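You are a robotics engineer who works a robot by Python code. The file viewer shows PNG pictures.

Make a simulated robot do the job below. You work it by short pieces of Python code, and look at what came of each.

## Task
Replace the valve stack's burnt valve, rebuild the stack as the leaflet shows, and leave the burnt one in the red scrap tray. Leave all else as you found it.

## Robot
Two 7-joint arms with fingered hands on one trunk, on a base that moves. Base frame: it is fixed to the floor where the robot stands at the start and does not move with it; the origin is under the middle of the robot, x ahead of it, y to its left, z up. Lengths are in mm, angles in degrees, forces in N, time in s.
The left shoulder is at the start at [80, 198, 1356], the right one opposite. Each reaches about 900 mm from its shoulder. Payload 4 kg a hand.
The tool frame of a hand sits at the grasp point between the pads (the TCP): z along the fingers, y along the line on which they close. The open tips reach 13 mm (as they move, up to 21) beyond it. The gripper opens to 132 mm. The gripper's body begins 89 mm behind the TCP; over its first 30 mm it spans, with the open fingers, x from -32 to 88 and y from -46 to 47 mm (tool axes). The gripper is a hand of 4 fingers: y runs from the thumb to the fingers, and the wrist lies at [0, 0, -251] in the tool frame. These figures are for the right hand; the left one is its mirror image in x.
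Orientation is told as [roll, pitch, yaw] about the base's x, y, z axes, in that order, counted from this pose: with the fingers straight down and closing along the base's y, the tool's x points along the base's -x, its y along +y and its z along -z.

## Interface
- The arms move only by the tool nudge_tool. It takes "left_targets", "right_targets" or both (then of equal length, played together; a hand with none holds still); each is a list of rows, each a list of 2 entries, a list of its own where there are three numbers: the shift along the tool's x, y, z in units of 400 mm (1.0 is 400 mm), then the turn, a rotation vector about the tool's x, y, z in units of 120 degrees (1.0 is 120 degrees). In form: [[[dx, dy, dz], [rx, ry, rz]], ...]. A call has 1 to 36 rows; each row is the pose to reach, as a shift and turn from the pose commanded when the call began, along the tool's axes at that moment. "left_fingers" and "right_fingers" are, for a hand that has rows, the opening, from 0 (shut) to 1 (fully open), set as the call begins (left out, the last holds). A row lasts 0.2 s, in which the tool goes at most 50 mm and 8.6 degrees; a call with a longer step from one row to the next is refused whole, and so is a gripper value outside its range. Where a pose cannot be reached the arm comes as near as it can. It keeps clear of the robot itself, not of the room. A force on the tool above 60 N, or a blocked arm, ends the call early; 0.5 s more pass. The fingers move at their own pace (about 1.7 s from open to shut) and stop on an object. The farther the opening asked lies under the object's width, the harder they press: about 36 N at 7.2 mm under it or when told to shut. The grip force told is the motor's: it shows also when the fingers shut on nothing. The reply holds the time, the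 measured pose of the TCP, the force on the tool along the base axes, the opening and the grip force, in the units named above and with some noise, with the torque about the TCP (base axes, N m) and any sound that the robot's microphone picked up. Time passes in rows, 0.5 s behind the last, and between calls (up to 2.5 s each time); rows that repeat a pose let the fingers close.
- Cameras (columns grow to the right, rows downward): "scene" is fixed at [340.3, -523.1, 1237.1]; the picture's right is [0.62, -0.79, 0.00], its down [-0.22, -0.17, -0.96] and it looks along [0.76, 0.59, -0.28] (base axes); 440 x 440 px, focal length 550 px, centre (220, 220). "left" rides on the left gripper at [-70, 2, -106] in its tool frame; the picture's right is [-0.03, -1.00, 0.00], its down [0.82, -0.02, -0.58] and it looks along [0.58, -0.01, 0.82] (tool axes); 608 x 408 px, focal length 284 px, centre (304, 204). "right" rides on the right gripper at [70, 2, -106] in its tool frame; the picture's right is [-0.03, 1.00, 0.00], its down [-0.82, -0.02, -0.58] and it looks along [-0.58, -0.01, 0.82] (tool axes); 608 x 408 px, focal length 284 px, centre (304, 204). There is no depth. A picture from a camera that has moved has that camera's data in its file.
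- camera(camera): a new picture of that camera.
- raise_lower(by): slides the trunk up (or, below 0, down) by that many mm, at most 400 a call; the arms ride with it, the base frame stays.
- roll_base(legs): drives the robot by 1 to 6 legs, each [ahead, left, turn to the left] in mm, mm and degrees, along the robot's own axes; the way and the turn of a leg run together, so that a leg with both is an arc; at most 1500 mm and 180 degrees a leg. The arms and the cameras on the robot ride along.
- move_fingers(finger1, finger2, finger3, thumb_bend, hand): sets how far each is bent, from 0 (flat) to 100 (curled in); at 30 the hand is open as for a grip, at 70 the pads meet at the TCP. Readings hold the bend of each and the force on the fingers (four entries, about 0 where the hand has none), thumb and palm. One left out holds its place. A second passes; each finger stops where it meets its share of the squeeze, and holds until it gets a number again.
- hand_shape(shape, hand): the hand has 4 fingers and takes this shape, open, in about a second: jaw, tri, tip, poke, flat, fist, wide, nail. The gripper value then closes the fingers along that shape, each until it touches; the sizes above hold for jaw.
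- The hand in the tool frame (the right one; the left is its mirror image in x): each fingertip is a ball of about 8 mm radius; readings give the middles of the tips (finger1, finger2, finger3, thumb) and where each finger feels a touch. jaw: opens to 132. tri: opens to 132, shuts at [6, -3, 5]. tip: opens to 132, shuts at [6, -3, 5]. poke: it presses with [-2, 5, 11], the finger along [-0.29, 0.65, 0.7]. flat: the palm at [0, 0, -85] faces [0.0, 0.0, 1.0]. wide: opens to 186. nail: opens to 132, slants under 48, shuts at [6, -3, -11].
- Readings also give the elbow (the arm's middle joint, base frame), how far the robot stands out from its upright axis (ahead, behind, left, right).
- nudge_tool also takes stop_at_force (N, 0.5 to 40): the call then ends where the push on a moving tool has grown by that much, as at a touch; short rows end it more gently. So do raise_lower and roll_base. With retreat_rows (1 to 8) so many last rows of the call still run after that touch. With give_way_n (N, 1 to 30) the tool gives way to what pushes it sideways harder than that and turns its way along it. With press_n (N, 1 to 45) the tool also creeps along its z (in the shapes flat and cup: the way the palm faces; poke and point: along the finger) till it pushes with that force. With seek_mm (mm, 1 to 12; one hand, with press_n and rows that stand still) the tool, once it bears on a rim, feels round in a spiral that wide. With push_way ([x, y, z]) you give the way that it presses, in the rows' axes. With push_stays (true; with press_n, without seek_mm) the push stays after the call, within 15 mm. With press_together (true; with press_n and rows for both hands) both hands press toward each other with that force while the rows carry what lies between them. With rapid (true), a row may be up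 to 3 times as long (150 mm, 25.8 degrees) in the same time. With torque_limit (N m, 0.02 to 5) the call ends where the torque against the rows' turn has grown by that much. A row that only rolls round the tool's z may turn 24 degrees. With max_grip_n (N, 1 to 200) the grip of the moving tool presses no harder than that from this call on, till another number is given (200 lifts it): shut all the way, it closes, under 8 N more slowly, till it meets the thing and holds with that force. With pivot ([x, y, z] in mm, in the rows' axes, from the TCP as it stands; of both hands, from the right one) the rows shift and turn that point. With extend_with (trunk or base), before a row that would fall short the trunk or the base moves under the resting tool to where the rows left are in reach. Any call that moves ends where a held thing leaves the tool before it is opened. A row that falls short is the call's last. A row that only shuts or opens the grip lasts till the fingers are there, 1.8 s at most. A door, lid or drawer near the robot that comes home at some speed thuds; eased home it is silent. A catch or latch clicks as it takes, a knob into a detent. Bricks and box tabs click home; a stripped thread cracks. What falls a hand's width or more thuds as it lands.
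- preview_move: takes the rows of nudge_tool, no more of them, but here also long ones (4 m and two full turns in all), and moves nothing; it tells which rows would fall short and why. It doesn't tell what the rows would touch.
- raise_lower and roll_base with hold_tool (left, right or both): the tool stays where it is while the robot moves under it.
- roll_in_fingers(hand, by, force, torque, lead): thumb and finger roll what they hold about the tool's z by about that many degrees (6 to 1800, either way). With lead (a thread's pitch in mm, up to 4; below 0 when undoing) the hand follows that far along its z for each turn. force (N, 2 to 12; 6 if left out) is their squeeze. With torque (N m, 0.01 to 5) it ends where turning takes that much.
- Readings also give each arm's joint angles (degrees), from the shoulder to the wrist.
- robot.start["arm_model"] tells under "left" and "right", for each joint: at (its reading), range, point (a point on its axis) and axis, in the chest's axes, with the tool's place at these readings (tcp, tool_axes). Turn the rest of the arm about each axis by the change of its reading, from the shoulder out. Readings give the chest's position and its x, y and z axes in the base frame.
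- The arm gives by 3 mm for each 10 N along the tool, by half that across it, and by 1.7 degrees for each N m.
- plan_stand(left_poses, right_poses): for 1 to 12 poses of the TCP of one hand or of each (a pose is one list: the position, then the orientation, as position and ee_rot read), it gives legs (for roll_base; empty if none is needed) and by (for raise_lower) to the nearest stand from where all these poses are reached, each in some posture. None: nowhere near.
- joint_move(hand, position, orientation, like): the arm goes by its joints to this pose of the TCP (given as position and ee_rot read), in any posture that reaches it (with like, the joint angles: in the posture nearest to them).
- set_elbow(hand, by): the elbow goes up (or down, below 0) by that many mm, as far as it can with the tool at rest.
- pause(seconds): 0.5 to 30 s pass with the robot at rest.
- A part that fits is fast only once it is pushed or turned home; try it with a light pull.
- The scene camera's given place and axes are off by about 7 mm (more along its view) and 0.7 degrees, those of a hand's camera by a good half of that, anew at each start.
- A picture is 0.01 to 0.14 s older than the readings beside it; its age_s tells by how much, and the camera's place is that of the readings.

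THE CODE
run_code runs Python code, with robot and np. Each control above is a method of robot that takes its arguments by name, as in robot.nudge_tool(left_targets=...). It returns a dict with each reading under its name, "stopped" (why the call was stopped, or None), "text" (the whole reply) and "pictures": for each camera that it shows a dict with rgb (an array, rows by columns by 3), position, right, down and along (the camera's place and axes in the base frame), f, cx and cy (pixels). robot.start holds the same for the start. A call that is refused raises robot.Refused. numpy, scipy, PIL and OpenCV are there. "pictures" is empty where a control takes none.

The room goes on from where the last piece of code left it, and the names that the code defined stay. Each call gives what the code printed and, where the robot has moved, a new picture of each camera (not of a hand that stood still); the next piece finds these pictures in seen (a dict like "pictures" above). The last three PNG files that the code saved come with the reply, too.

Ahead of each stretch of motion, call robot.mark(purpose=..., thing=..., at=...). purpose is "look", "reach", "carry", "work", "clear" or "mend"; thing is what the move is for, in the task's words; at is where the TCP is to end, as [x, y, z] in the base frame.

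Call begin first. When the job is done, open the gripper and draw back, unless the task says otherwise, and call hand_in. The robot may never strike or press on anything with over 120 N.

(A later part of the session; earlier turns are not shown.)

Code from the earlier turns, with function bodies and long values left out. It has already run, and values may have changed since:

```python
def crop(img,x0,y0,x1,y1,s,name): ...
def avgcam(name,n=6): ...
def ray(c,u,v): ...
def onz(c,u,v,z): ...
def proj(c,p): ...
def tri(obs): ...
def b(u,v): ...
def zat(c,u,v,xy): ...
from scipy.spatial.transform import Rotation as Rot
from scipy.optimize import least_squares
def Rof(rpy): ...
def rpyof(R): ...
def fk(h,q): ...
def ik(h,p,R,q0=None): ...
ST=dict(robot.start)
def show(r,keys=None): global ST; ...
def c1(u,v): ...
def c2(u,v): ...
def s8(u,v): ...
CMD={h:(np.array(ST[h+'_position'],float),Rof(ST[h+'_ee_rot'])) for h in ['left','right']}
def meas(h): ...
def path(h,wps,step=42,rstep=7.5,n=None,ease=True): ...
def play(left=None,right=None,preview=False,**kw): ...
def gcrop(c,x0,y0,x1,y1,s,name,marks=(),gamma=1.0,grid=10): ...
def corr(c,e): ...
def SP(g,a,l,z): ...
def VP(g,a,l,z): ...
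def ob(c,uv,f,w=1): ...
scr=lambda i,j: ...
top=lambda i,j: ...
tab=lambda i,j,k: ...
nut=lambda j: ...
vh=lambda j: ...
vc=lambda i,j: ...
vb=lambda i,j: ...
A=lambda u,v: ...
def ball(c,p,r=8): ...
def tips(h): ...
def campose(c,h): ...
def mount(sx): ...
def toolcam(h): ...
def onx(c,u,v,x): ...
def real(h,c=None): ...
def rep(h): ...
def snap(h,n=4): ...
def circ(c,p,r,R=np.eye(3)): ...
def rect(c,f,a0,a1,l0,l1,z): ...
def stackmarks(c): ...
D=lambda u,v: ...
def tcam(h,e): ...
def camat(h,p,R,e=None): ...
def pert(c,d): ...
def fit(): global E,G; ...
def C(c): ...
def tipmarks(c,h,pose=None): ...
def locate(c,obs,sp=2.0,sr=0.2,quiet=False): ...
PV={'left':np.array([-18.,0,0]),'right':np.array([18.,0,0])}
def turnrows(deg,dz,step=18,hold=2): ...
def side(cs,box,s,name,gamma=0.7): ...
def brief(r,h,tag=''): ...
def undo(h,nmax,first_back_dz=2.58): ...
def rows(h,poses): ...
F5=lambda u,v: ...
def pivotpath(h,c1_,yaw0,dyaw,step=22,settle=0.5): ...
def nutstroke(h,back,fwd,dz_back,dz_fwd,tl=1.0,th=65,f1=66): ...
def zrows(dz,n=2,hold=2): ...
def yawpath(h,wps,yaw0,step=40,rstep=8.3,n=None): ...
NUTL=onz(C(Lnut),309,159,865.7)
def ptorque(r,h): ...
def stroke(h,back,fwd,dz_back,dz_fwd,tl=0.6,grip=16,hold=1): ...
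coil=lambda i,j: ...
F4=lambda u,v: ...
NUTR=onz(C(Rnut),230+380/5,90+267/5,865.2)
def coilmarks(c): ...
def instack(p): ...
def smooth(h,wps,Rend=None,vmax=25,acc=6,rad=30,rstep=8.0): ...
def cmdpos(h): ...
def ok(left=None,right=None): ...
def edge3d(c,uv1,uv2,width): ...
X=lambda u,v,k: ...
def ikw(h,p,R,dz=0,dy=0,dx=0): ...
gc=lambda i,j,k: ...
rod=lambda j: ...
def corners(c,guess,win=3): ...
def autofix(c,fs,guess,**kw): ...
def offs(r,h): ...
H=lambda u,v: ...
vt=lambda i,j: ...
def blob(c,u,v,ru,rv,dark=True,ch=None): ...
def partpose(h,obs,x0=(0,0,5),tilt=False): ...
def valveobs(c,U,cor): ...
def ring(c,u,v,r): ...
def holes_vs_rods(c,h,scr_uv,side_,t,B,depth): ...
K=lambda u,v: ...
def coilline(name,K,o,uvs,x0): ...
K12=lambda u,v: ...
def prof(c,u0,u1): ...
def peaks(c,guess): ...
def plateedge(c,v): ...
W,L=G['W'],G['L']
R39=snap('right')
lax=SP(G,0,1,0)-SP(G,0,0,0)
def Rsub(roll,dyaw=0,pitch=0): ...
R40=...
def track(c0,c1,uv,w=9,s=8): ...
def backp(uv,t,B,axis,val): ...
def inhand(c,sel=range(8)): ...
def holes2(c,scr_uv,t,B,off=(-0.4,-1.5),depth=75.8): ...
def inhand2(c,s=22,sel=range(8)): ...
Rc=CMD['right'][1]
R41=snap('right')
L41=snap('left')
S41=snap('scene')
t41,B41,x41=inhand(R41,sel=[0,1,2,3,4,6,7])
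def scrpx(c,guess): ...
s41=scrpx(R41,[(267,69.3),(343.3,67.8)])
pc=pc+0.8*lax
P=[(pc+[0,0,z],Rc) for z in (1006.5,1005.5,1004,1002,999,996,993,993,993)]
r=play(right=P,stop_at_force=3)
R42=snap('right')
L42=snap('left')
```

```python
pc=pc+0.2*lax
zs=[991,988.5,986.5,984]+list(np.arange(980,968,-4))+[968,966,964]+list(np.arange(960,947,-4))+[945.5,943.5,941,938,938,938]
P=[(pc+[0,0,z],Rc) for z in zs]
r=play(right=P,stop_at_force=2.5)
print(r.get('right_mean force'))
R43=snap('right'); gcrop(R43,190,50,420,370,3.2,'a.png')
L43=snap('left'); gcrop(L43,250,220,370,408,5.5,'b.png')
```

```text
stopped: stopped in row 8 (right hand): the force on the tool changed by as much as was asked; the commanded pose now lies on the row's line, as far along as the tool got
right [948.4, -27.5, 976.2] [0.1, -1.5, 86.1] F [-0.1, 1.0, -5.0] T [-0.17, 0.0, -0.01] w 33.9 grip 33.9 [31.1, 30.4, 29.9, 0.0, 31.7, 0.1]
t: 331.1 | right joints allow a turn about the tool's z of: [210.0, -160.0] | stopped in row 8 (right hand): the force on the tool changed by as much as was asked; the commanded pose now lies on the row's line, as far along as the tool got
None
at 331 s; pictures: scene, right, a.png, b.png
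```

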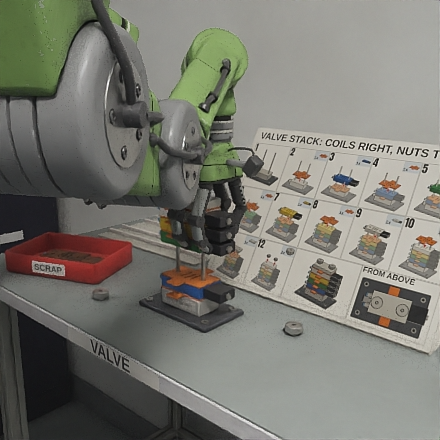

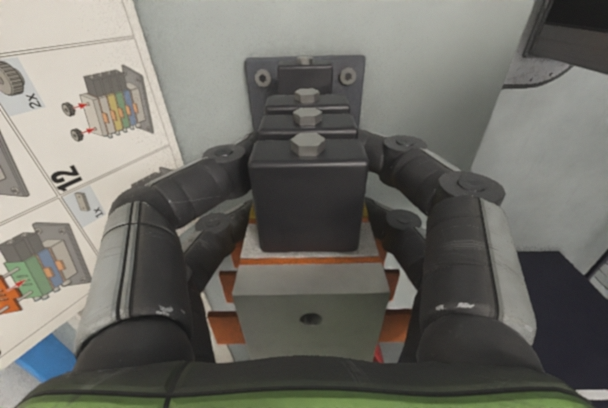

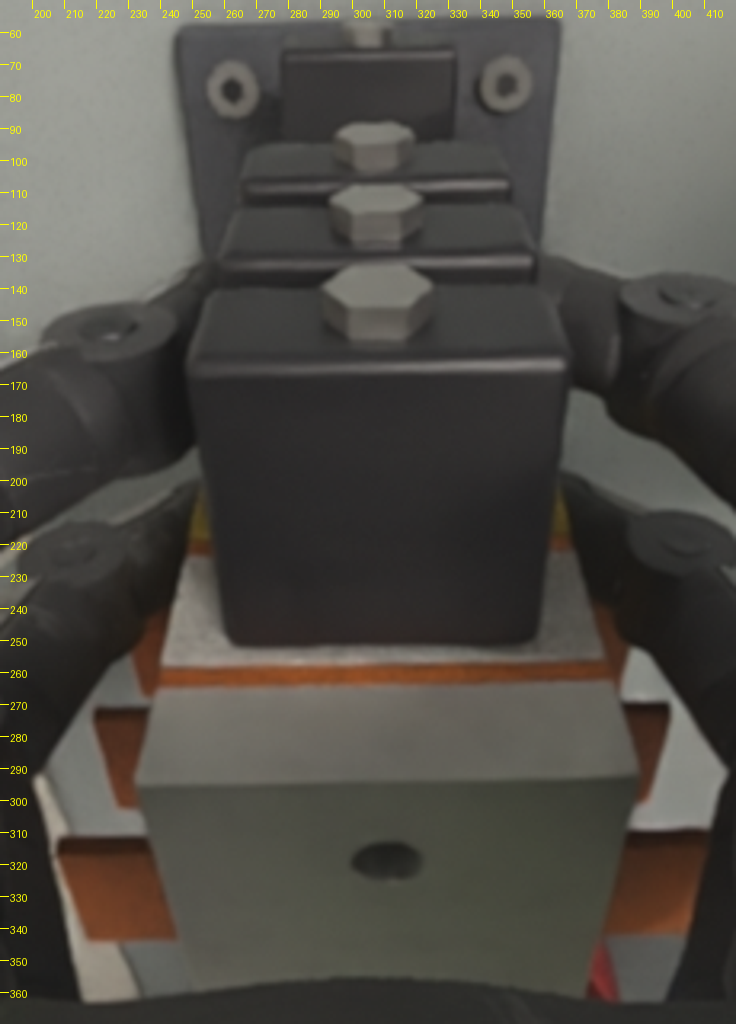

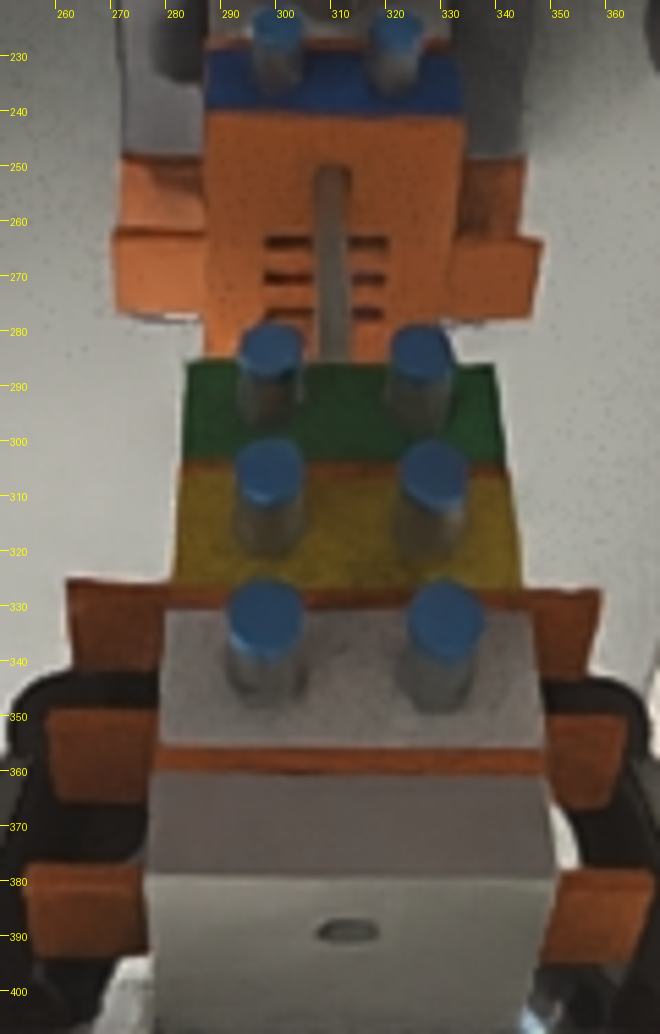

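```python
t43,B43,x43=inhand(R43,sel=[0,1,2,3,4,6,7])
s43=scrpx(R43,[(262.7,78),(348,76.3)])
holes2(R43,s43,t43,B43)
t42,B42,x42=inhand(R42,sel=[0,1,2,3,4,6,7])
s42=scrpx(R42,[(264.5,73),(345,71.5)])
holes2(R42,s42,t42,B42)
print(cmdpos('right')[0],pc)
```

```text
[  0.1 -28.2   0. ] [1.   1.67] 0.99
[ -0.  -79.1 -24. ] [1. 4.] 0.9
[ -0.2 -79.6 -45. ] [0.17 1.33] 0.93
[ -0.1 -80.5 -66. ] [0.67 1.67] 0.79
[ 23.7 -41.6   0. ] [1.67 2.83] 0.98
[ 15.5 -44.6 -15.5] [1.  1.5] 0.99
[-15.5 -44.3 -15.5] [0.33 2.17] 0.99
part [-41.     2.12 -58.04   0.29   0.14   0.84] rms 0.39
[[262.66  78.45]
 [348.18  76.68]]
locate right [948.9 -26.6 976.6] [ 0.11 -1.42 86.13] d [-0.45 -0.29  0.53 -0.   -0.    0.01] res [-0.   0.2  0.  -0.2]
   green holes minus rods: left [ -0.93   0.03 960.11] right [ -0.85   0.03 959.54]
   plate holes minus rods: left [  -0.56    0.76 1035.92] right [  -0.48    0.76 1035.35]
[  0.1 -28.2   0. ] [0.67 2.5 ] 0.98
[ -0.  -79.1 -24. ] [0.83 5.  ] 0.89
[ -0.2 -79.6 -45. ] [0.33 2.  ] 0.88
[ -0.1 -80.5 -66. ] [0.67 1.5 ] 0.79
[ 23.7 -41.6   0. ] [2.33 3.17] 0.99
[ 15.5 -44.6 -15.5] [1. 2.] 0.99
[-15.5 -44.3 -15.5] [0.33 2.67] 0.99
part [-41.38   2.14 -57.71   0.21   0.02   1.22] rms 0.39
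[[264.72  73.71]
 [345.12  71.87]]
locate right [948.5 -27.1 993.2] [ 0.11 -1.54 86.23] d [ 0.84 -0.85  0.69 -0.   -0.    0.  ] res [-0.   0.1  0.  -0.1]
   green holes minus rods: left [ -1.65  -0.53 976.36] right [ -1.4   -0.53 976.05]
   plate holes minus rods: left [  -1.12    0.56 1052.16] right [  -0.87    0.56 1051.86]
[949.26111871 -27.73067862 975.75743146] [950.11605014 -26.45915174   0.        ]
at 331 s; pictures: scene
```

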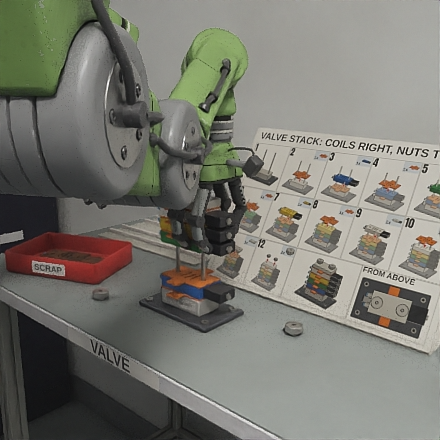

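```python
CMD['right']=(np.array([*pc[:2],976.0]),Rc)
pc=pc+0.5*lax
Rc=Rsub(1.25,0.3)
zs=[974.5,971,968,966,964]+list(np.arange(960,947,-4))+[945.5,943.5,941,938,938,938]
P=[(pc+[0,0,z],Rc) for z in zs]
r=play(right=P,stop_at_force=4)
print(r.get('right_mean force'))
R44=snap('right'); gcrop(R44,190,50,420,370,3.2,'a.png')
L44=snap('left'); gcrop(L44,250,210,370,390,5.5,'b.png')
```

```text
stopped: None
right [949.5, -27.0, 938.7] [0.2, -1.3, 86.1] F [-0.5, -0.5, -2.7] T [-0.08, 0.03, 0.03] w 33.9 grip 33.9 [31.0, 30.5, 30.1, 0.0, 31.7, 0.0]
t: 334.2 | right joints allow a turn about the tool's z of: [200.0, -160.0]
right err [-0.7 -1.   0.7]
[0.09, 0.03, -3.15]
at 334 s; pictures: scene, right, a.png, b.png
```

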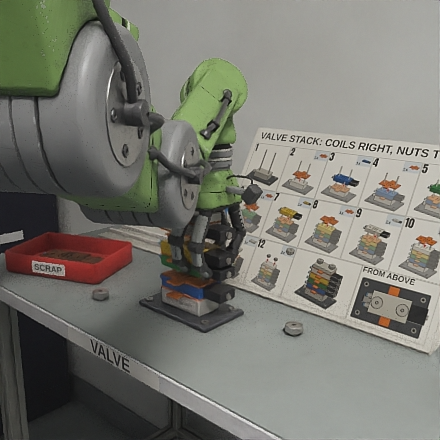

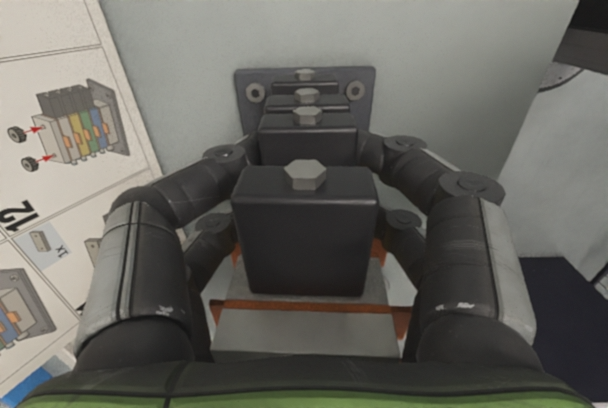

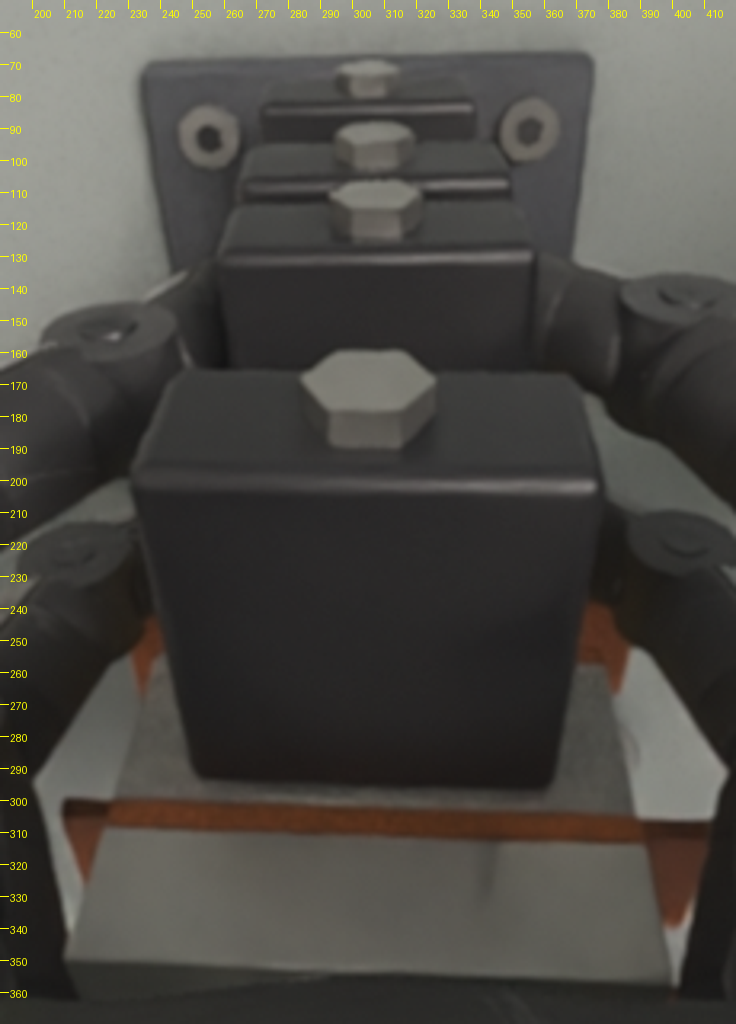

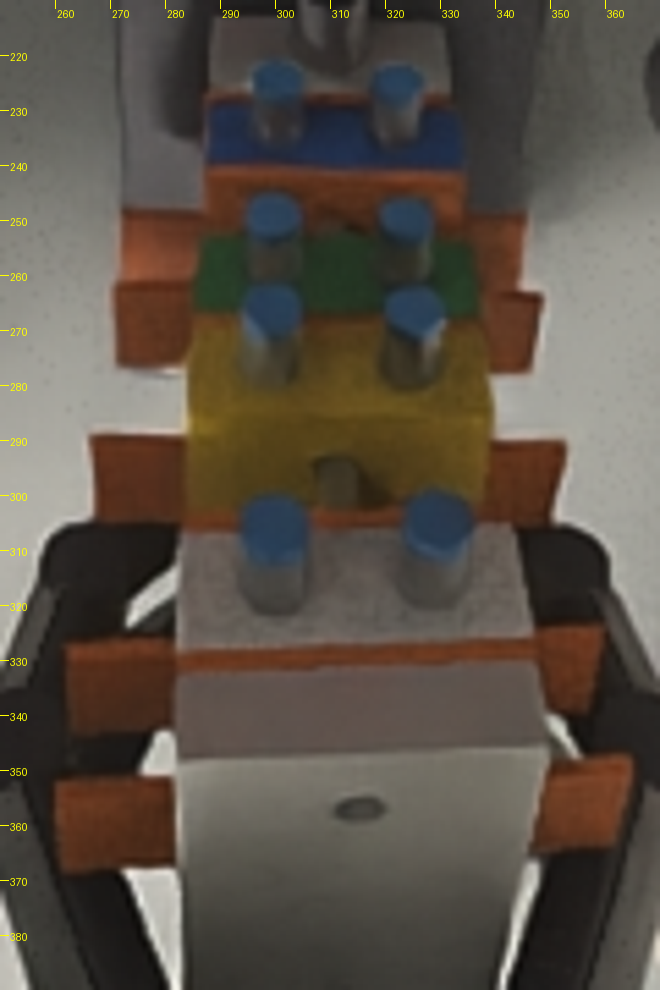

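```python
S44=snap('scene',8); gcrop(S44,145,185,255,330,7,'c.png',gamma=0.7)
L44=snap('left',8); gcrop(L44,250,260,375,408,7,'b.png',gamma=0.75)
R44=snap('right',8); gcrop(R44,195,100,425,370,4,'a.png',gamma=0.75)
```

```text
at 334 s; pictures: c.png, b.png, a.png
```

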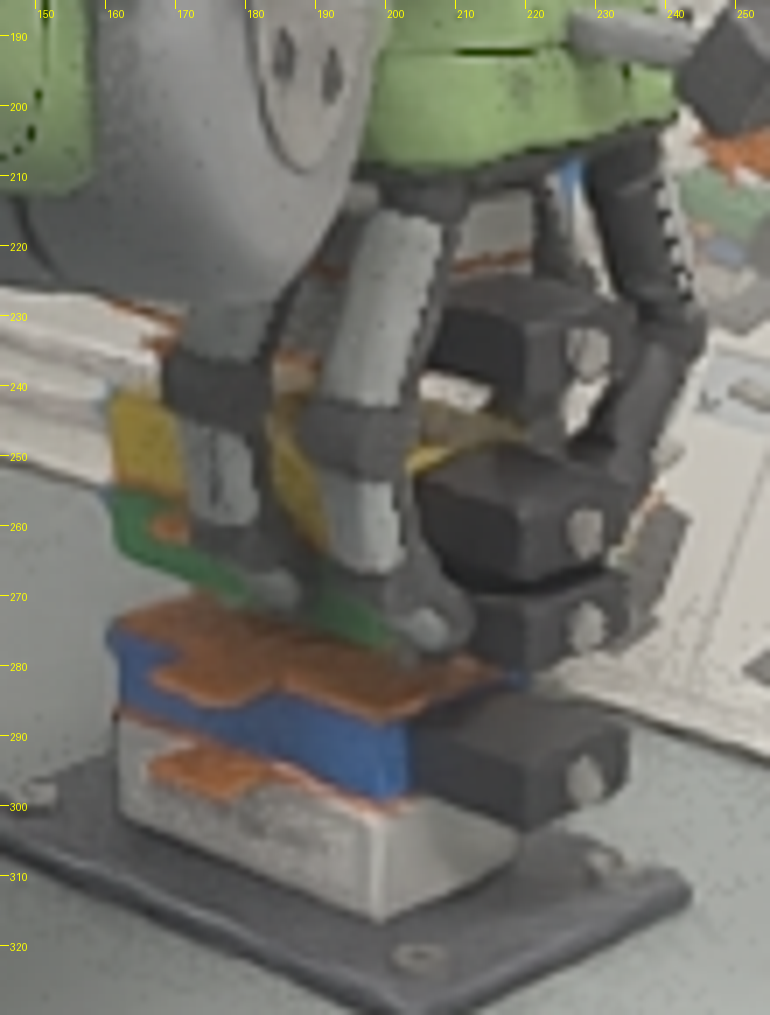

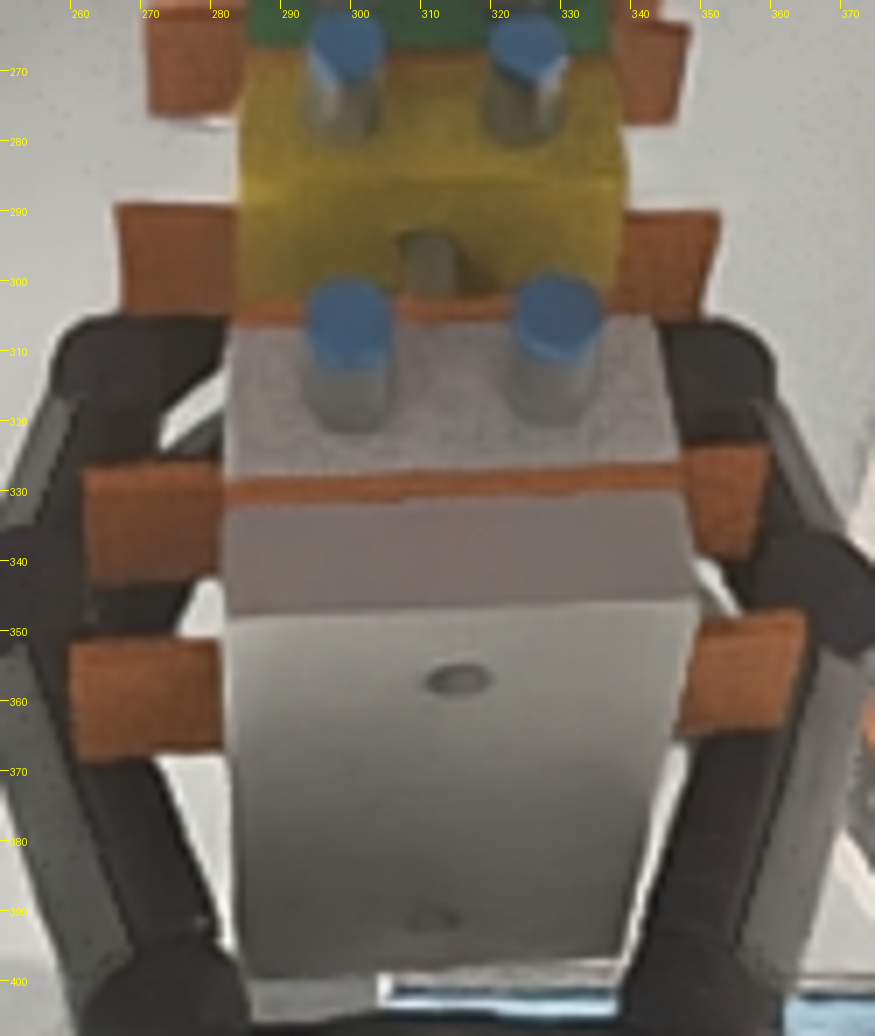

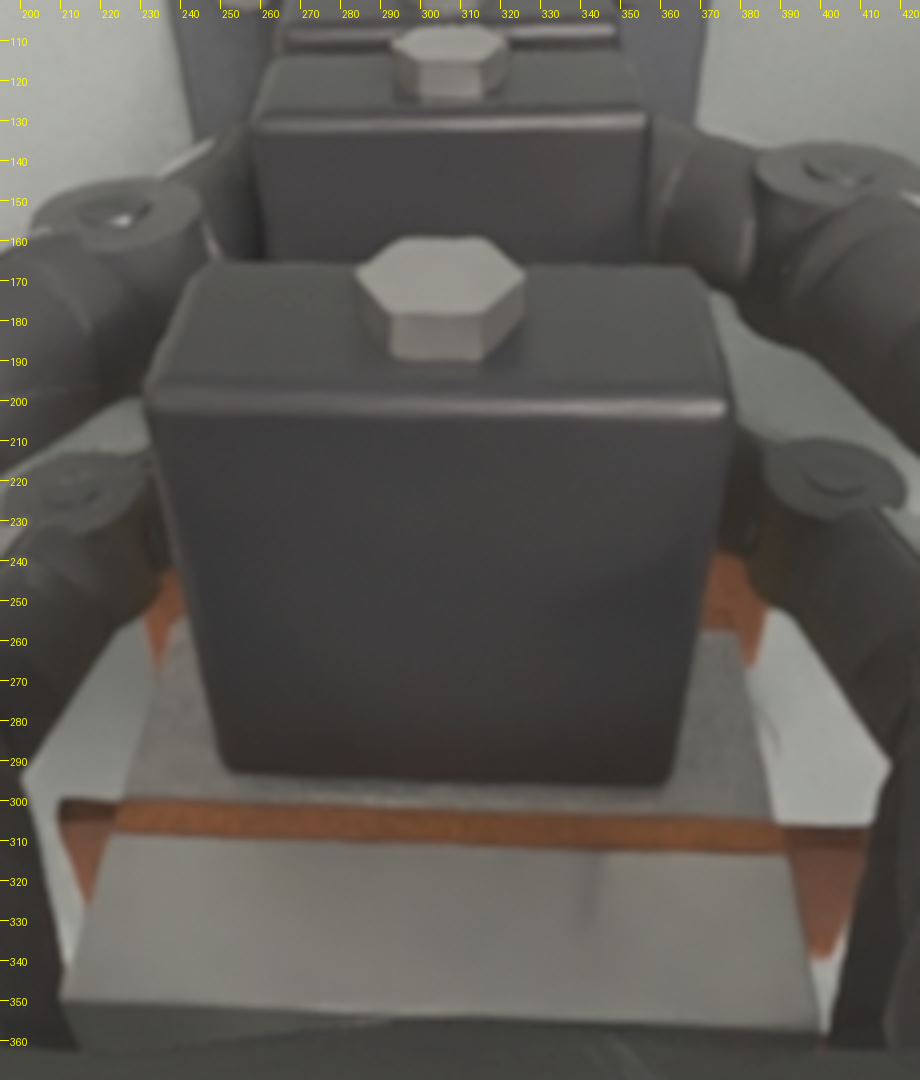

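```python
L44['d']=np.zeros(6)
sl=scrpx(L44,[(281.3,198.3),(339.4,199.9)])
locate(L44,[((281.3,198.3),SP(G,-32,62,G['zs'])),((339.4,199.9),SP(G,32,62,G['zs'])),((310.4,251),SP(G,0,27.9+3,906.6)),((270.5,261.5),SP(G,-G['te'],11,906.6)),((348.5,263.2),SP(G,G['te'],11,906.6))],sp=3,sr=0.15)
s44=scrpx(R44,[(255.3,92.7),(355.3,90.3)])
R44['d']=np.zeros(6); locate(R44,[(uv,SP(G,i*G['sa'],-G['sl'],G['zs'])) for uv,i in zip(s44,(1,-1))],sp=4,sr=0.08)
te=G['te']
def fitgroup(obs,x0):
    def P(x,q): 
        v=Rot.from_euler('xyz',x[3:],degrees=True).as_matrix()@np.array(q,float)+x[:3]; return SP(G,*v)
    def f(x): return np.concatenate([proj(C(c),P(x,q))-np.array(uv) for c,uv,q in obs])
    s=least_squares(f,np.array(x0,float),loss='soft_l1',f_scale=1)
    print('pose a,l,z, rot a,l,z',s.x.round(2),'res',s.fun.round(1))
    return s.x,lambda q:instack(P(s.x,q))
oL=[(L44,(282,348),(-W,L,0)),(L44,(350,345.3),(W,L,0)),(L44,(285.5,399.7),(-W,-L,0)),(L44,(338.5,397.2),(W,-L,0)),(L44,(315.4,356.8),(0,27.9,0)),(L44,(311.5,391),(0,-27.9,0)),
    (L44,(283,306.3),(-W,L,-33.7)),(L44,(343.5,304.8),(W,L,-33.7)),(L44,(261,368.5),(-te,-11,-12.6)),(L44,(362.3,364),(te,-11,-12.6)),(L44,(262.3,343.3),(-te,-11,-33.7)),(L44,(357.3,339.5),(te,-11,-33.7))]
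oR=[(R44,(210,350),(W,-L,0)),(R44,(401,358),(-W,-L,0)),(R44,(222.5,308.5),(W,-L,-12.6)),(R44,(391.5,313.5),(-W,-L,-12.6))]
for o in (oL,oL+oR):
    x,f_=fitgroup(o,[0,0,1015,0,0,0])
    for j in (1,-1): print('  hole bottom',f_((0,27.9*j,-35.3)).round(1)-[0,27.9*j,0],'white top',f_((0,27.9*j,-14.2)).round(1)-[0,27.9*j,0])
```

```text
[[281.99 198.88]
 [339.01 199.85]]
locate left [ 949.8  179.1 1015.1] [ 0.02  0.   85.9 ] d [-1.49  1.49  0.22 -0.01  0.   -0.01] res [ 0.1  0.3  0.3 -0.  -0.2 -1.8 -0.2  0.5 -0.   0.2]
[[255.43  93.49]
 [355.42  91.16]]
locate right [948.9 -26.7 938.2] [ 0.23 -1.39 86.19] d [ 0.11  0.5   0.29  0.   -0.    0.  ] res [-0.   0.1  0.  -0.1]
pose a,l,z, rot a,l,z [   1.88    1.29 1015.13   -0.13    2.77    0.23] res [ 0.1  0.2  0.3  0.4 -1.4  0.3  0.5  0.2  0.1  0.4  0.9  0.6 -0.3 -0.6
 -0.9 -0.8  0.6 -0.7 -0.8 -0.2  1.1 -0.4 -0.8  0.1]
  hole bottom [  0.1   1.2 979.8] white top [   1.1    1.3 1000.9]
  hole bottom [  0.3   1.2 979.9] white top [   1.3    1.3 1001. ]
pose a,l,z, rot a,l,z [   1.78    0.47 1014.81   -0.28    2.91   -0.09] res [ 0.3  0.2  0.2  0.5 -1.8  0.4  0.   0.3  0.1  0.4  0.5  0.7 -0.2 -0.4
 -1.1 -0.5  0.5 -0.6 -1.2 -0.1  0.9 -0.2 -1.3  0.4  0.2  1.3 -0.6  0.8
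  1.3 -1.6 -1.1 -1.4]
  hole bottom [  0.    0.3 979.4] white top [   1.1    0.4 1000.5]
  hole bottom [ -0.    0.3 979.7] white top [   1.     0.4 1000.8]
at 334 s; pictures: none, as the robot has not moved
```

```python
robot.mark(purpose="mend",thing="white valve, gaskets and end plate hanging on the rods",at=(pc+[0,0,958]).round(0).tolist())
pl=pc+1.3*lax; pr=pc-0.6*lax
P=[(pc+0.7*lax+[0,0,941],Rc)]+[(pl+[0,0,z],Rc) for z in (946,950,953,955,956.5,958,959,959,959)]
r=play(right=P,stop_at_force=10)
print(r.get('right_mean force'))
R45=snap('right'); gcrop(R45,190,50,420,370,3.2,'a.png')
L45=snap('left'); gcrop(L45,250,230,370,400,5.5,'b.png')
```

```text
stopped: None
right [949.3, -25.8, 958.7] [0.2, -1.2, 86.2] F [0.5, -1.1, -5.5] T [-0.16, 0.02, 0.0] w 33.9 grip 33.7 [30.4, 31.4, 29.8, 0.0, 32.1, 0.1]
t: 336.4 | right joints allow a turn about the tool's z of: [210.0, -160.0]
right err [-0.9 -1.1 -0.3]
[0.28, -0.9, -5.88]
at 336 s; pictures: scene, right, a.png, b.png
```

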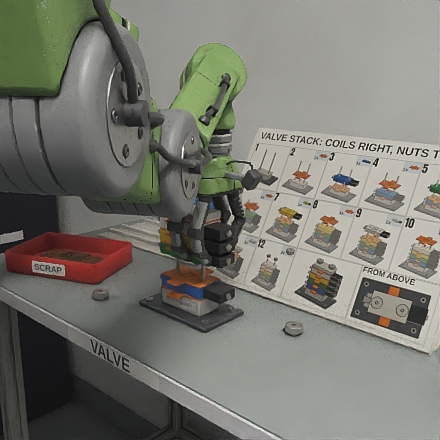

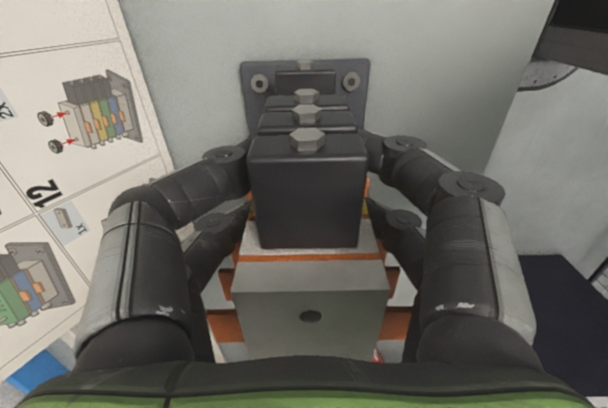

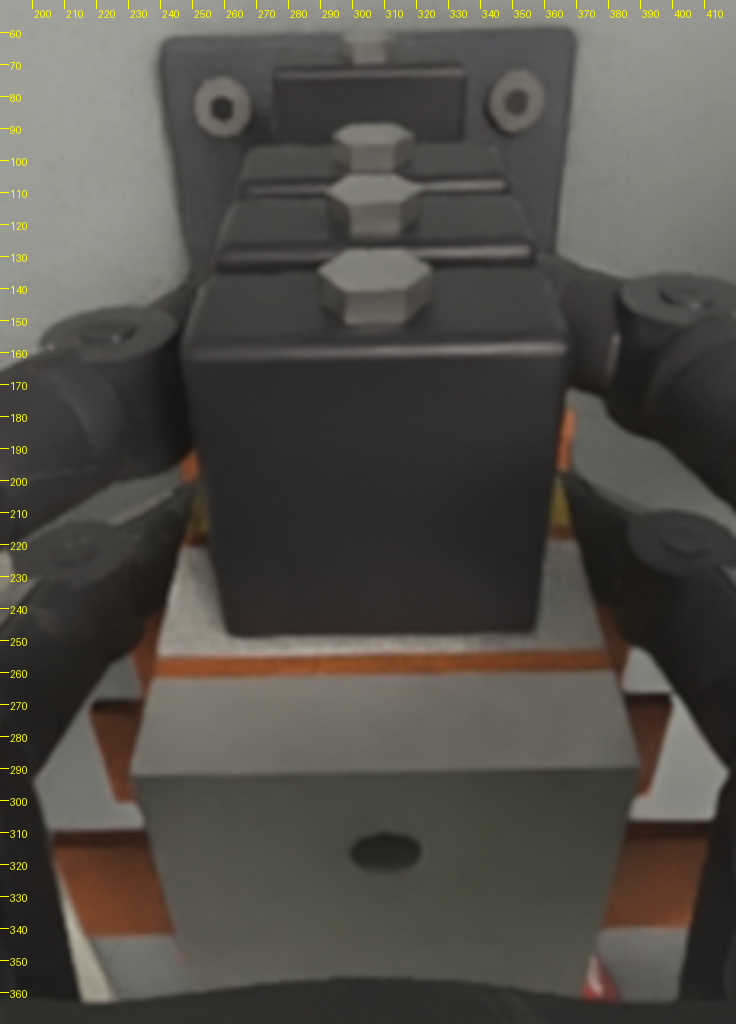

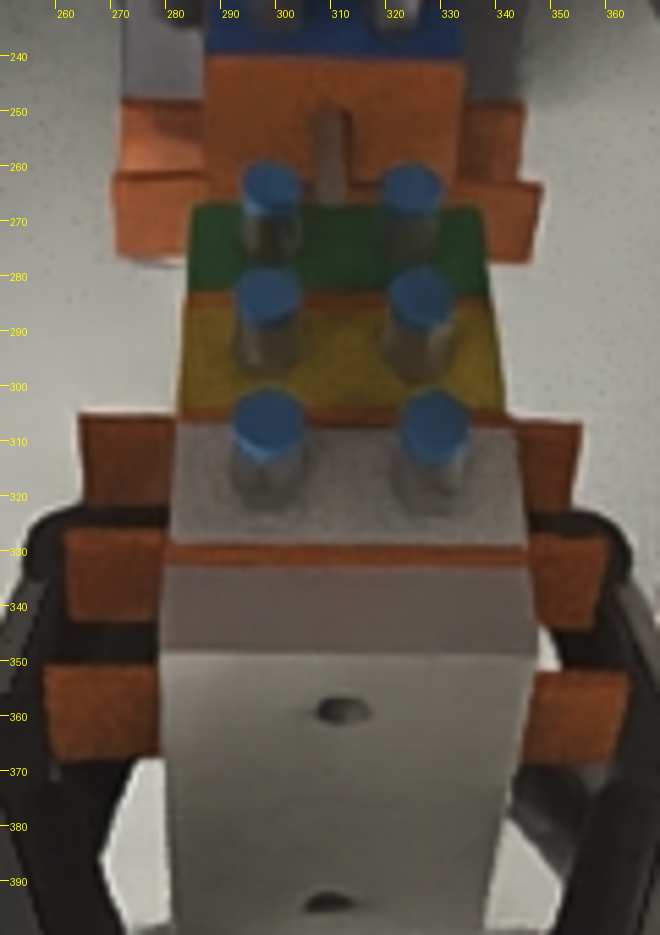

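```python
t45,B45,x45=inhand(R45,sel=[0,1,2,3,4,6,7])
s45=scrpx(R45,[(259.3,83.5),(351.3,81.5)])
holes2(R45,s45,t45,B45)
L45['d']=L44['d'].copy()
def lobs(c,d): 
    return [(c,d[0],(-W,L,0)),(c,d[1],(W,L,0)),(c,d[2],(0,27.9,0)),(c,d[3],(0,-27.9,0)),(c,d[4],(-W,L,-33.7)),(c,d[5],(W,L,-33.7)),(c,d[6],(-te,-11,-12.6)),(c,d[7],(te,-11,-12.6)),(c,d[8],(-te,-11,-33.7)),(c,d[9],(te,-11,-33.7))]
sl=scrpx(L45,[(281.3,198.3),(339.4,199.9)])
o=lobs(L45,[(278.8,348.3),(347,349),(312.2,359),(309.5,394),(282,307),(343.2,307.4),(258.8,367.8),(361.7,368.7),(262,343),(357.8,344.3)])
x,f_=fitgroup(o+[(R45,(230.6,292),(W,-L,0)),(R45,(389.7,289.3),(-W,-L,0)),(R45,(310.2,316),(0,-27.9,0))],[0,0,1015,0,0,0])
for j in (1,-1): print('  hole bottom',f_((0,27.9*j,-35.3)).round(1)-[0,27.9*j,0],'white top',f_((0,27.9*j,-14.2)).round(1)-[0,27.9*j,0])
```

```text
[  0.1 -28.2   0. ] [ 0.67 -1.  ] 0.99
[ -0.  -79.1 -24. ] [ 0.   -0.83] 0.95
[ -0.2 -79.6 -45. ] [-0.67 -1.83] 0.88
[ -0.1 -80.5 -66. ] [0.   0.83] 0.43
[ 23.7 -41.6   0. ] [ 0.5 -0.5] 0.99
[ 15.5 -44.6 -15.5] [ 0.  -1.5] 0.99
[-15.5 -44.3 -15.5] [ 0.5 -1.5] 0.99
part [-39.55   2.11 -58.     0.18   0.36   0.73] rms 0.25
[[259.52  84.12]
 [351.44  82.12]]
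locate right [949.2 -25.8 958.4] [ 0.23 -1.19 86.14] d [ 1.05 -0.5   0.54 -0.   -0.    0.01] res [-0.   0.2  0.  -0.2]
   green holes minus rods: left [ -0.54  -0.44 941.63] right [ -0.35  -0.44 941.18]
   plate holes minus rods: left [  -0.32    0.45 1017.44] right [  -0.12    0.45 1016.99]
[[286.86 197.58]
 [339.12 199.9 ]]
pose a,l,z, rot a,l,z [  -0.11    0.47 1016.54   -0.77   -0.02    0.25] res [ 0.1  0.1  0.5  0.3  0.3  0.3  0.3  0.3  0.  -0.7 -1.1 -0.3  1.  -0.2
 -1.4  0.   0.9 -0.  -1.4 -0.2 -0.2  0.1  0.  -0.3  0.2  0.4]
  hole bottom [ -0.2   0.  980.9] white top [  -0.2    0.3 1002. ]
  hole bottom [  0.    0.  981.6] white top [   0.     0.3 1002.7]
at 336 s; pictures: none, as the robot has not moved
```

```python
robot.mark(purpose="carry",thing="upper valves, gaskets and end plate",at=(pc+[0,0,923]).round(0).tolist())
pc=pc+0.15*lax
Rc=Rsub(1.05,0.3)
P=[(pc+[0,0,z],Rc) for z in (959,959,958,956.5,955,953,950,946,942,940,940,940)]
r=play(right=P,stop_at_force=2.2)
print(r.get('right_mean force'))
R46=snap('right'); gcrop(R46,190,50,420,370,3.2,'a.png')
L46=snap('left'); gcrop(L46,250,210,370,390,5.5,'b.png')
```

```text
stopped: None
right [948.7, -24.8, 940.8] [0.3, -0.8, 86.1] F [0.0, -0.7, -6.2] T [-0.19, 0.0, -0.04] w 34.0 grip 34.1 [30.7, 30.8, 30.4, 0.0, 30.9, 0.1]
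t: 339.1 | right joints allow a turn about the tool's z of: [200.0, -160.0]
right err [-1.5  1.   0.8]
[0.04, -0.02, -5.53]
at 339 s; pictures: scene, right, a.png, b.png
```

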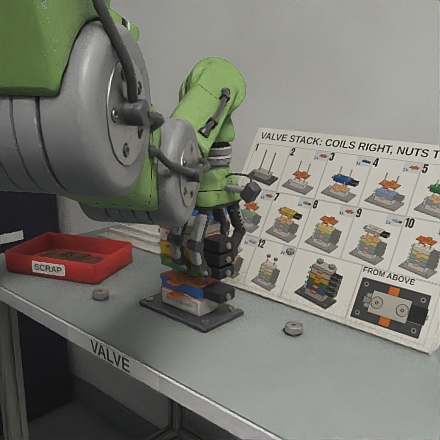

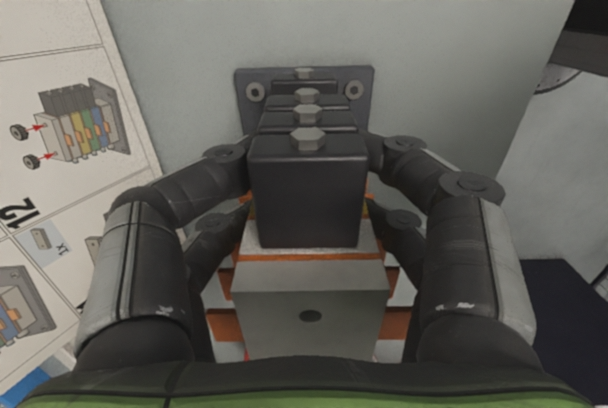

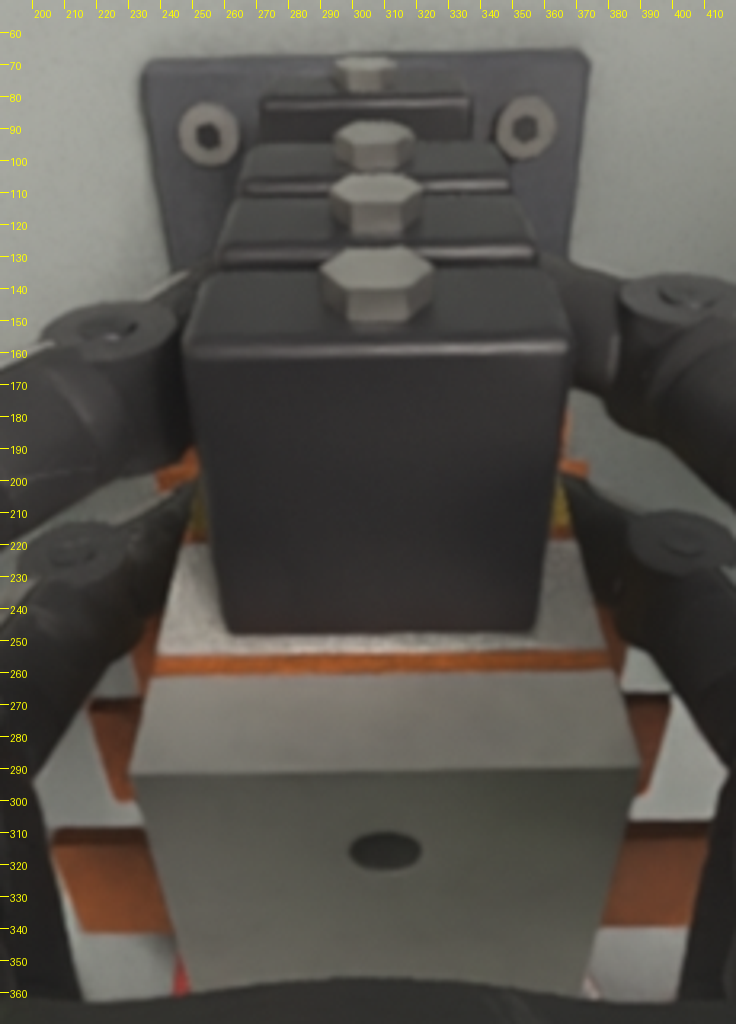

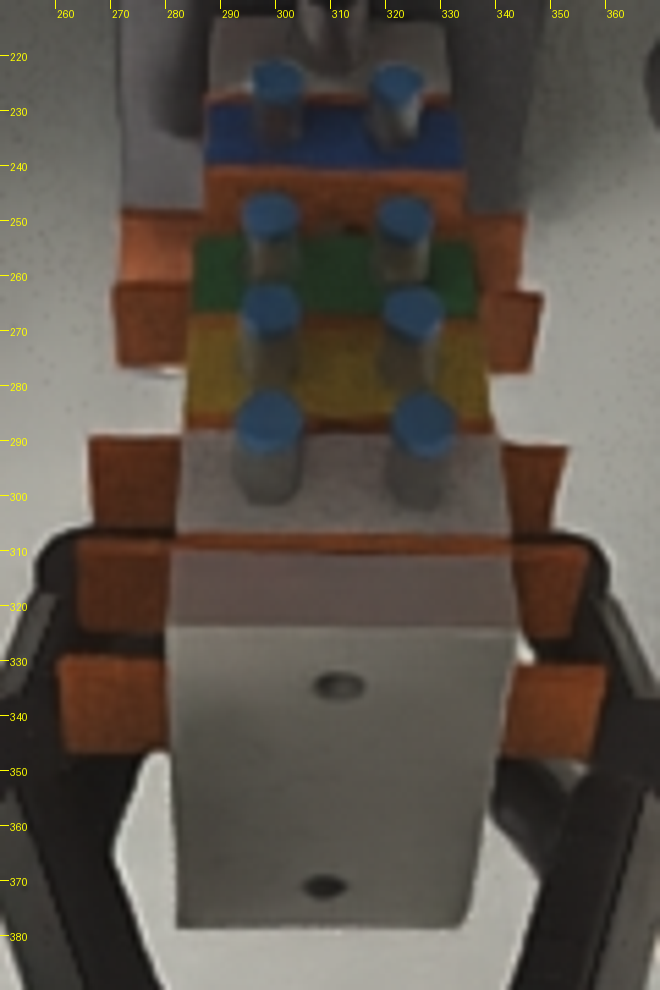

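```python
P=[(pc+[0,0,z],Rc) for z in (938,935.5,933.5,931,928,925.5,924,923,922.5,922.5,922.5)]
r=play(right=P,stop_at_force=7)
print(r.get('right_mean force'))
R47=snap('right'); gcrop(R47,190,50,420,370,3.2,'a.png')
L47=snap('left'); gcrop(L47,250,200,370,380,5.5,'b.png')
S47=snap('scene'); gcrop(S47,145,185,255,335,6.5,'c.png',gamma=0.7)
```

```text
stopped: None
right [948.3, -27.1, 924.1] [0.1, -1.1, 86.0] F [0.1, 0.8, -3.4] T [-0.06, -0.01, 0.04] w 34.0 grip 34.2 [30.4, 30.8, 30.7, 0.0, 30.7, 0.1]
t: 341.4 | right joints allow a turn about the tool's z of: [190.0, -160.0]
right err [-1.9 -1.3  1.6]
[0.53, 0.78, -3.12]
at 341 s; pictures: scene, right, a.png, b.png, c.png
```

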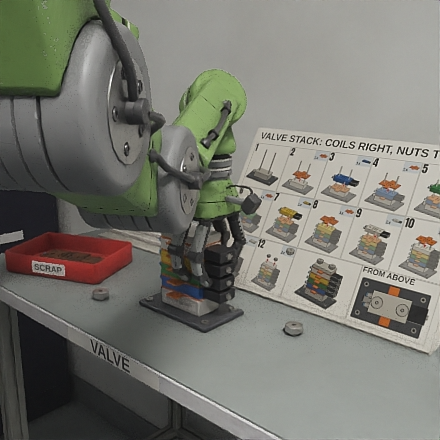

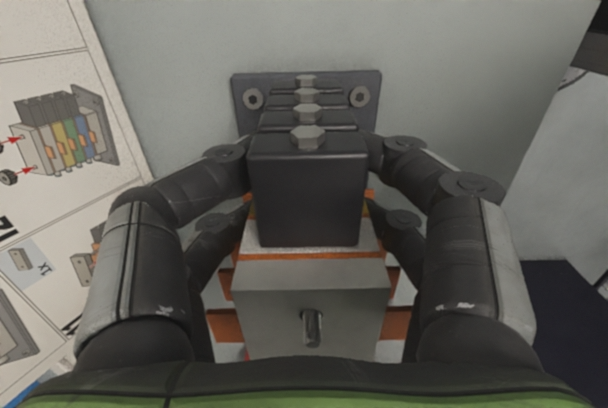

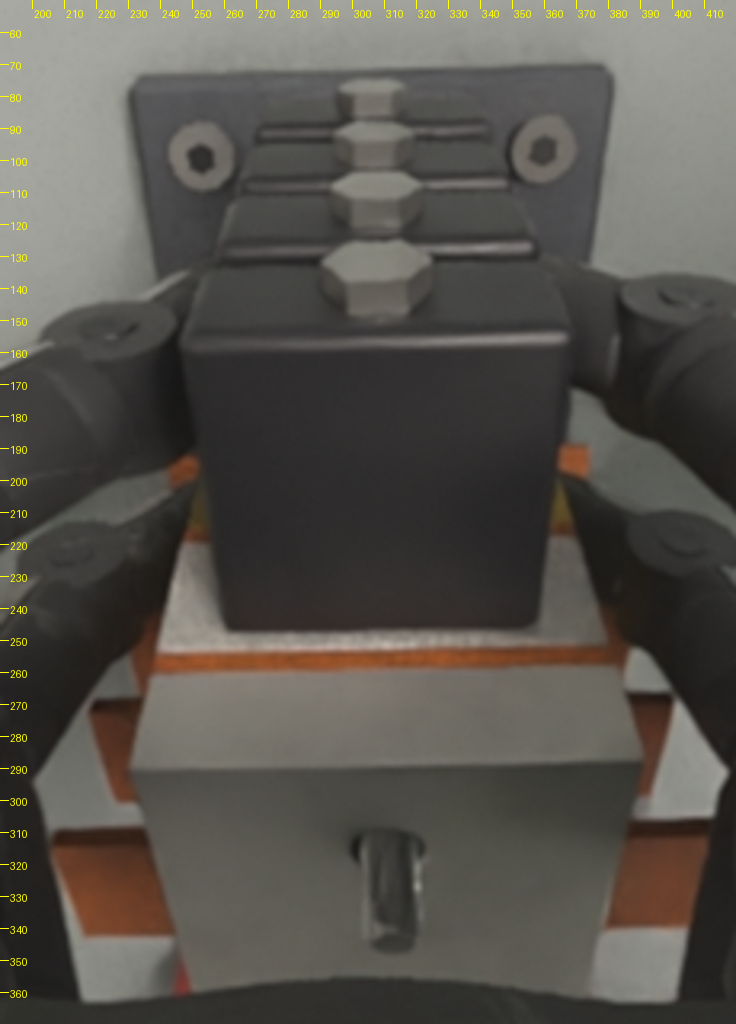

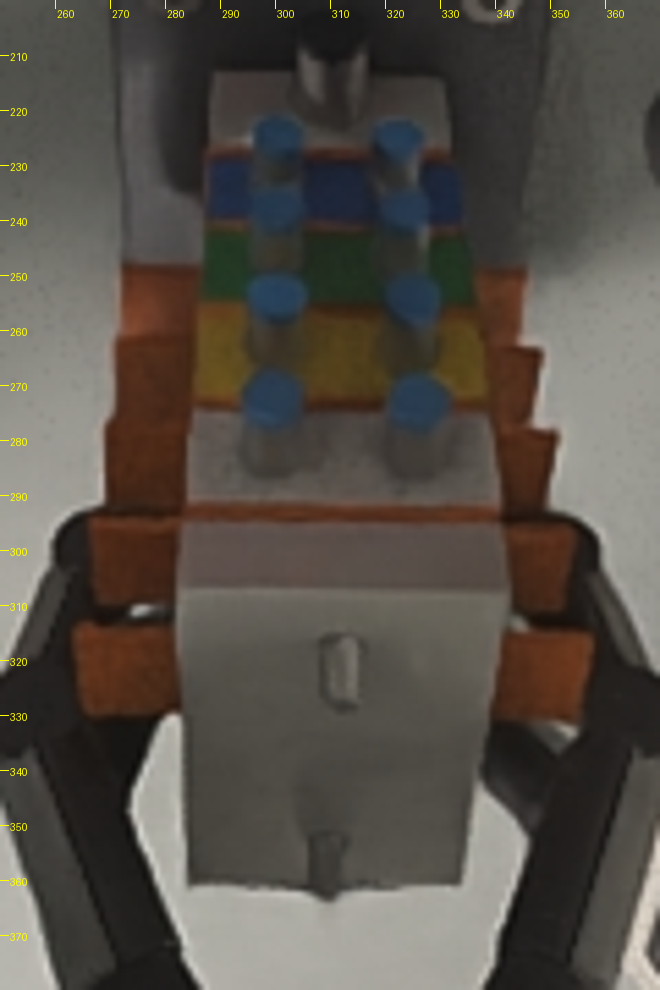

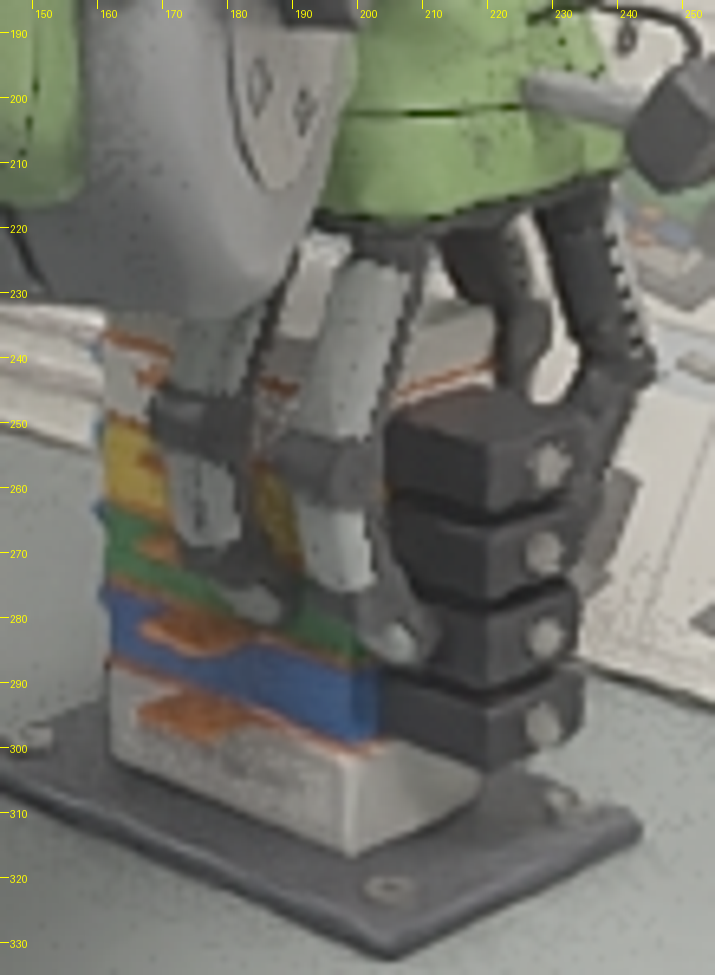

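```python
import linecache
print(ST['left_shape'],ST['right_shape'],ST['left_fingertips'])
L47['d']=L44['d'].copy(); cl=C(L47)
gcrop(L47,215,105,260,150,14,'a.png')
print('left nut',onz(cl,236.5,130,865.5))
R44c=C(R44)
for uv in [(135,0),(165,90),(150,45)]: print('leaflet',onz(C(R40),*uv,851).round(0))
cs=C(S47) if 'd' in S47 else S47
for uv in [(430,352),(350,322),(280,300)]: print('leaflet scene',onz(C({**S47,'d':np.zeros(6)}),*uv,851).round(0))
R39['d']=np.zeros(6); print('right nut',onz(C(R39),72,224,865.5),NUTR)
PVR=np.array([-18.,0,0])
def at_pin(c,yaw,pv): R=Rof([0,0,yaw]); return (np.array(c,float)-R@pv,R)
rodL=SP(G,0,G['rs'],0); rodR=SP(G,0,-G['rs'],0); print(rodL,rodR)
play(left=[at_pin([*NUTL[:2],866],85.8,PV['left']),at_pin([*NUTL[:2],1015],110,PV['left'])]+[at_pin(rodL+[0,0,1000],y,PV['left']) for y in (175.8,100,20,-35,60,160,230,290)],preview=True)
play(right=[at_pin([*NUTR[:2],866],85.8,PVR),at_pin([*NUTR[:2],1015],110,PVR)]+[at_pin(rodR+[0,0,1000],y,PVR) for y in (175.8,100,20,-32,60,160,204)],preview=True)
```

```text
tip jaw [[-18.0, 43.6, 4.8], [17.8, 43.5, 4.6], [17.5, -42.5, 5.5], [-17.8, -42.0, 4.8]]
left nut [889.01539402 157.30615872 865.5       ]
leaflet [1075. -107.  851.]
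leaflet [1078.  -39.  851.]
leaflet [1076.  -76.  851.]
leaflet scene [1049. -335.  851.]
leaflet scene [1066. -209.  851.]
leaflet scene [1069.  -82.  851.]
right nut [ 982.30374076 -160.08381456  865.5       ] [ 982.04516736 -158.11821276  865.2       ]
[952.1328752   39.99258318   0.        ] [948.00599714 -15.69281034   0.        ]
left hand would fall short: row 3, 4, 5, 6, 7, 8, 9, 10 (row 3: the arm would meet the other arm; short by 18.0 mm and 9.0 degrees; no clear posture reaches the last pose from here; it does with the base 100.0 mm ahead and 0.0 to the left; it does with the tool turned by [-5.0, 14.0, 0.0] degrees about the base axes; with extend_with the robot looks for a place from which the rows are in reach)
left fingertips at the last pose, as now bent (base frame): [[993.0, 55.0, 995.0], [980.0, 89.0, 995.0], [900.0, 59.0, 995.0], [912.0, 26.0, 995.0]]
every row is in reach
right fingertips at the last pose, as now bent (base frame): [[990.0, -23.0, 995.0], [959.0, -43.0, 995.0], [936.0, 8.0, 996.0], [973.0, 17.0, 996.0]]
at 341 s; pictures: scene, a.png
```

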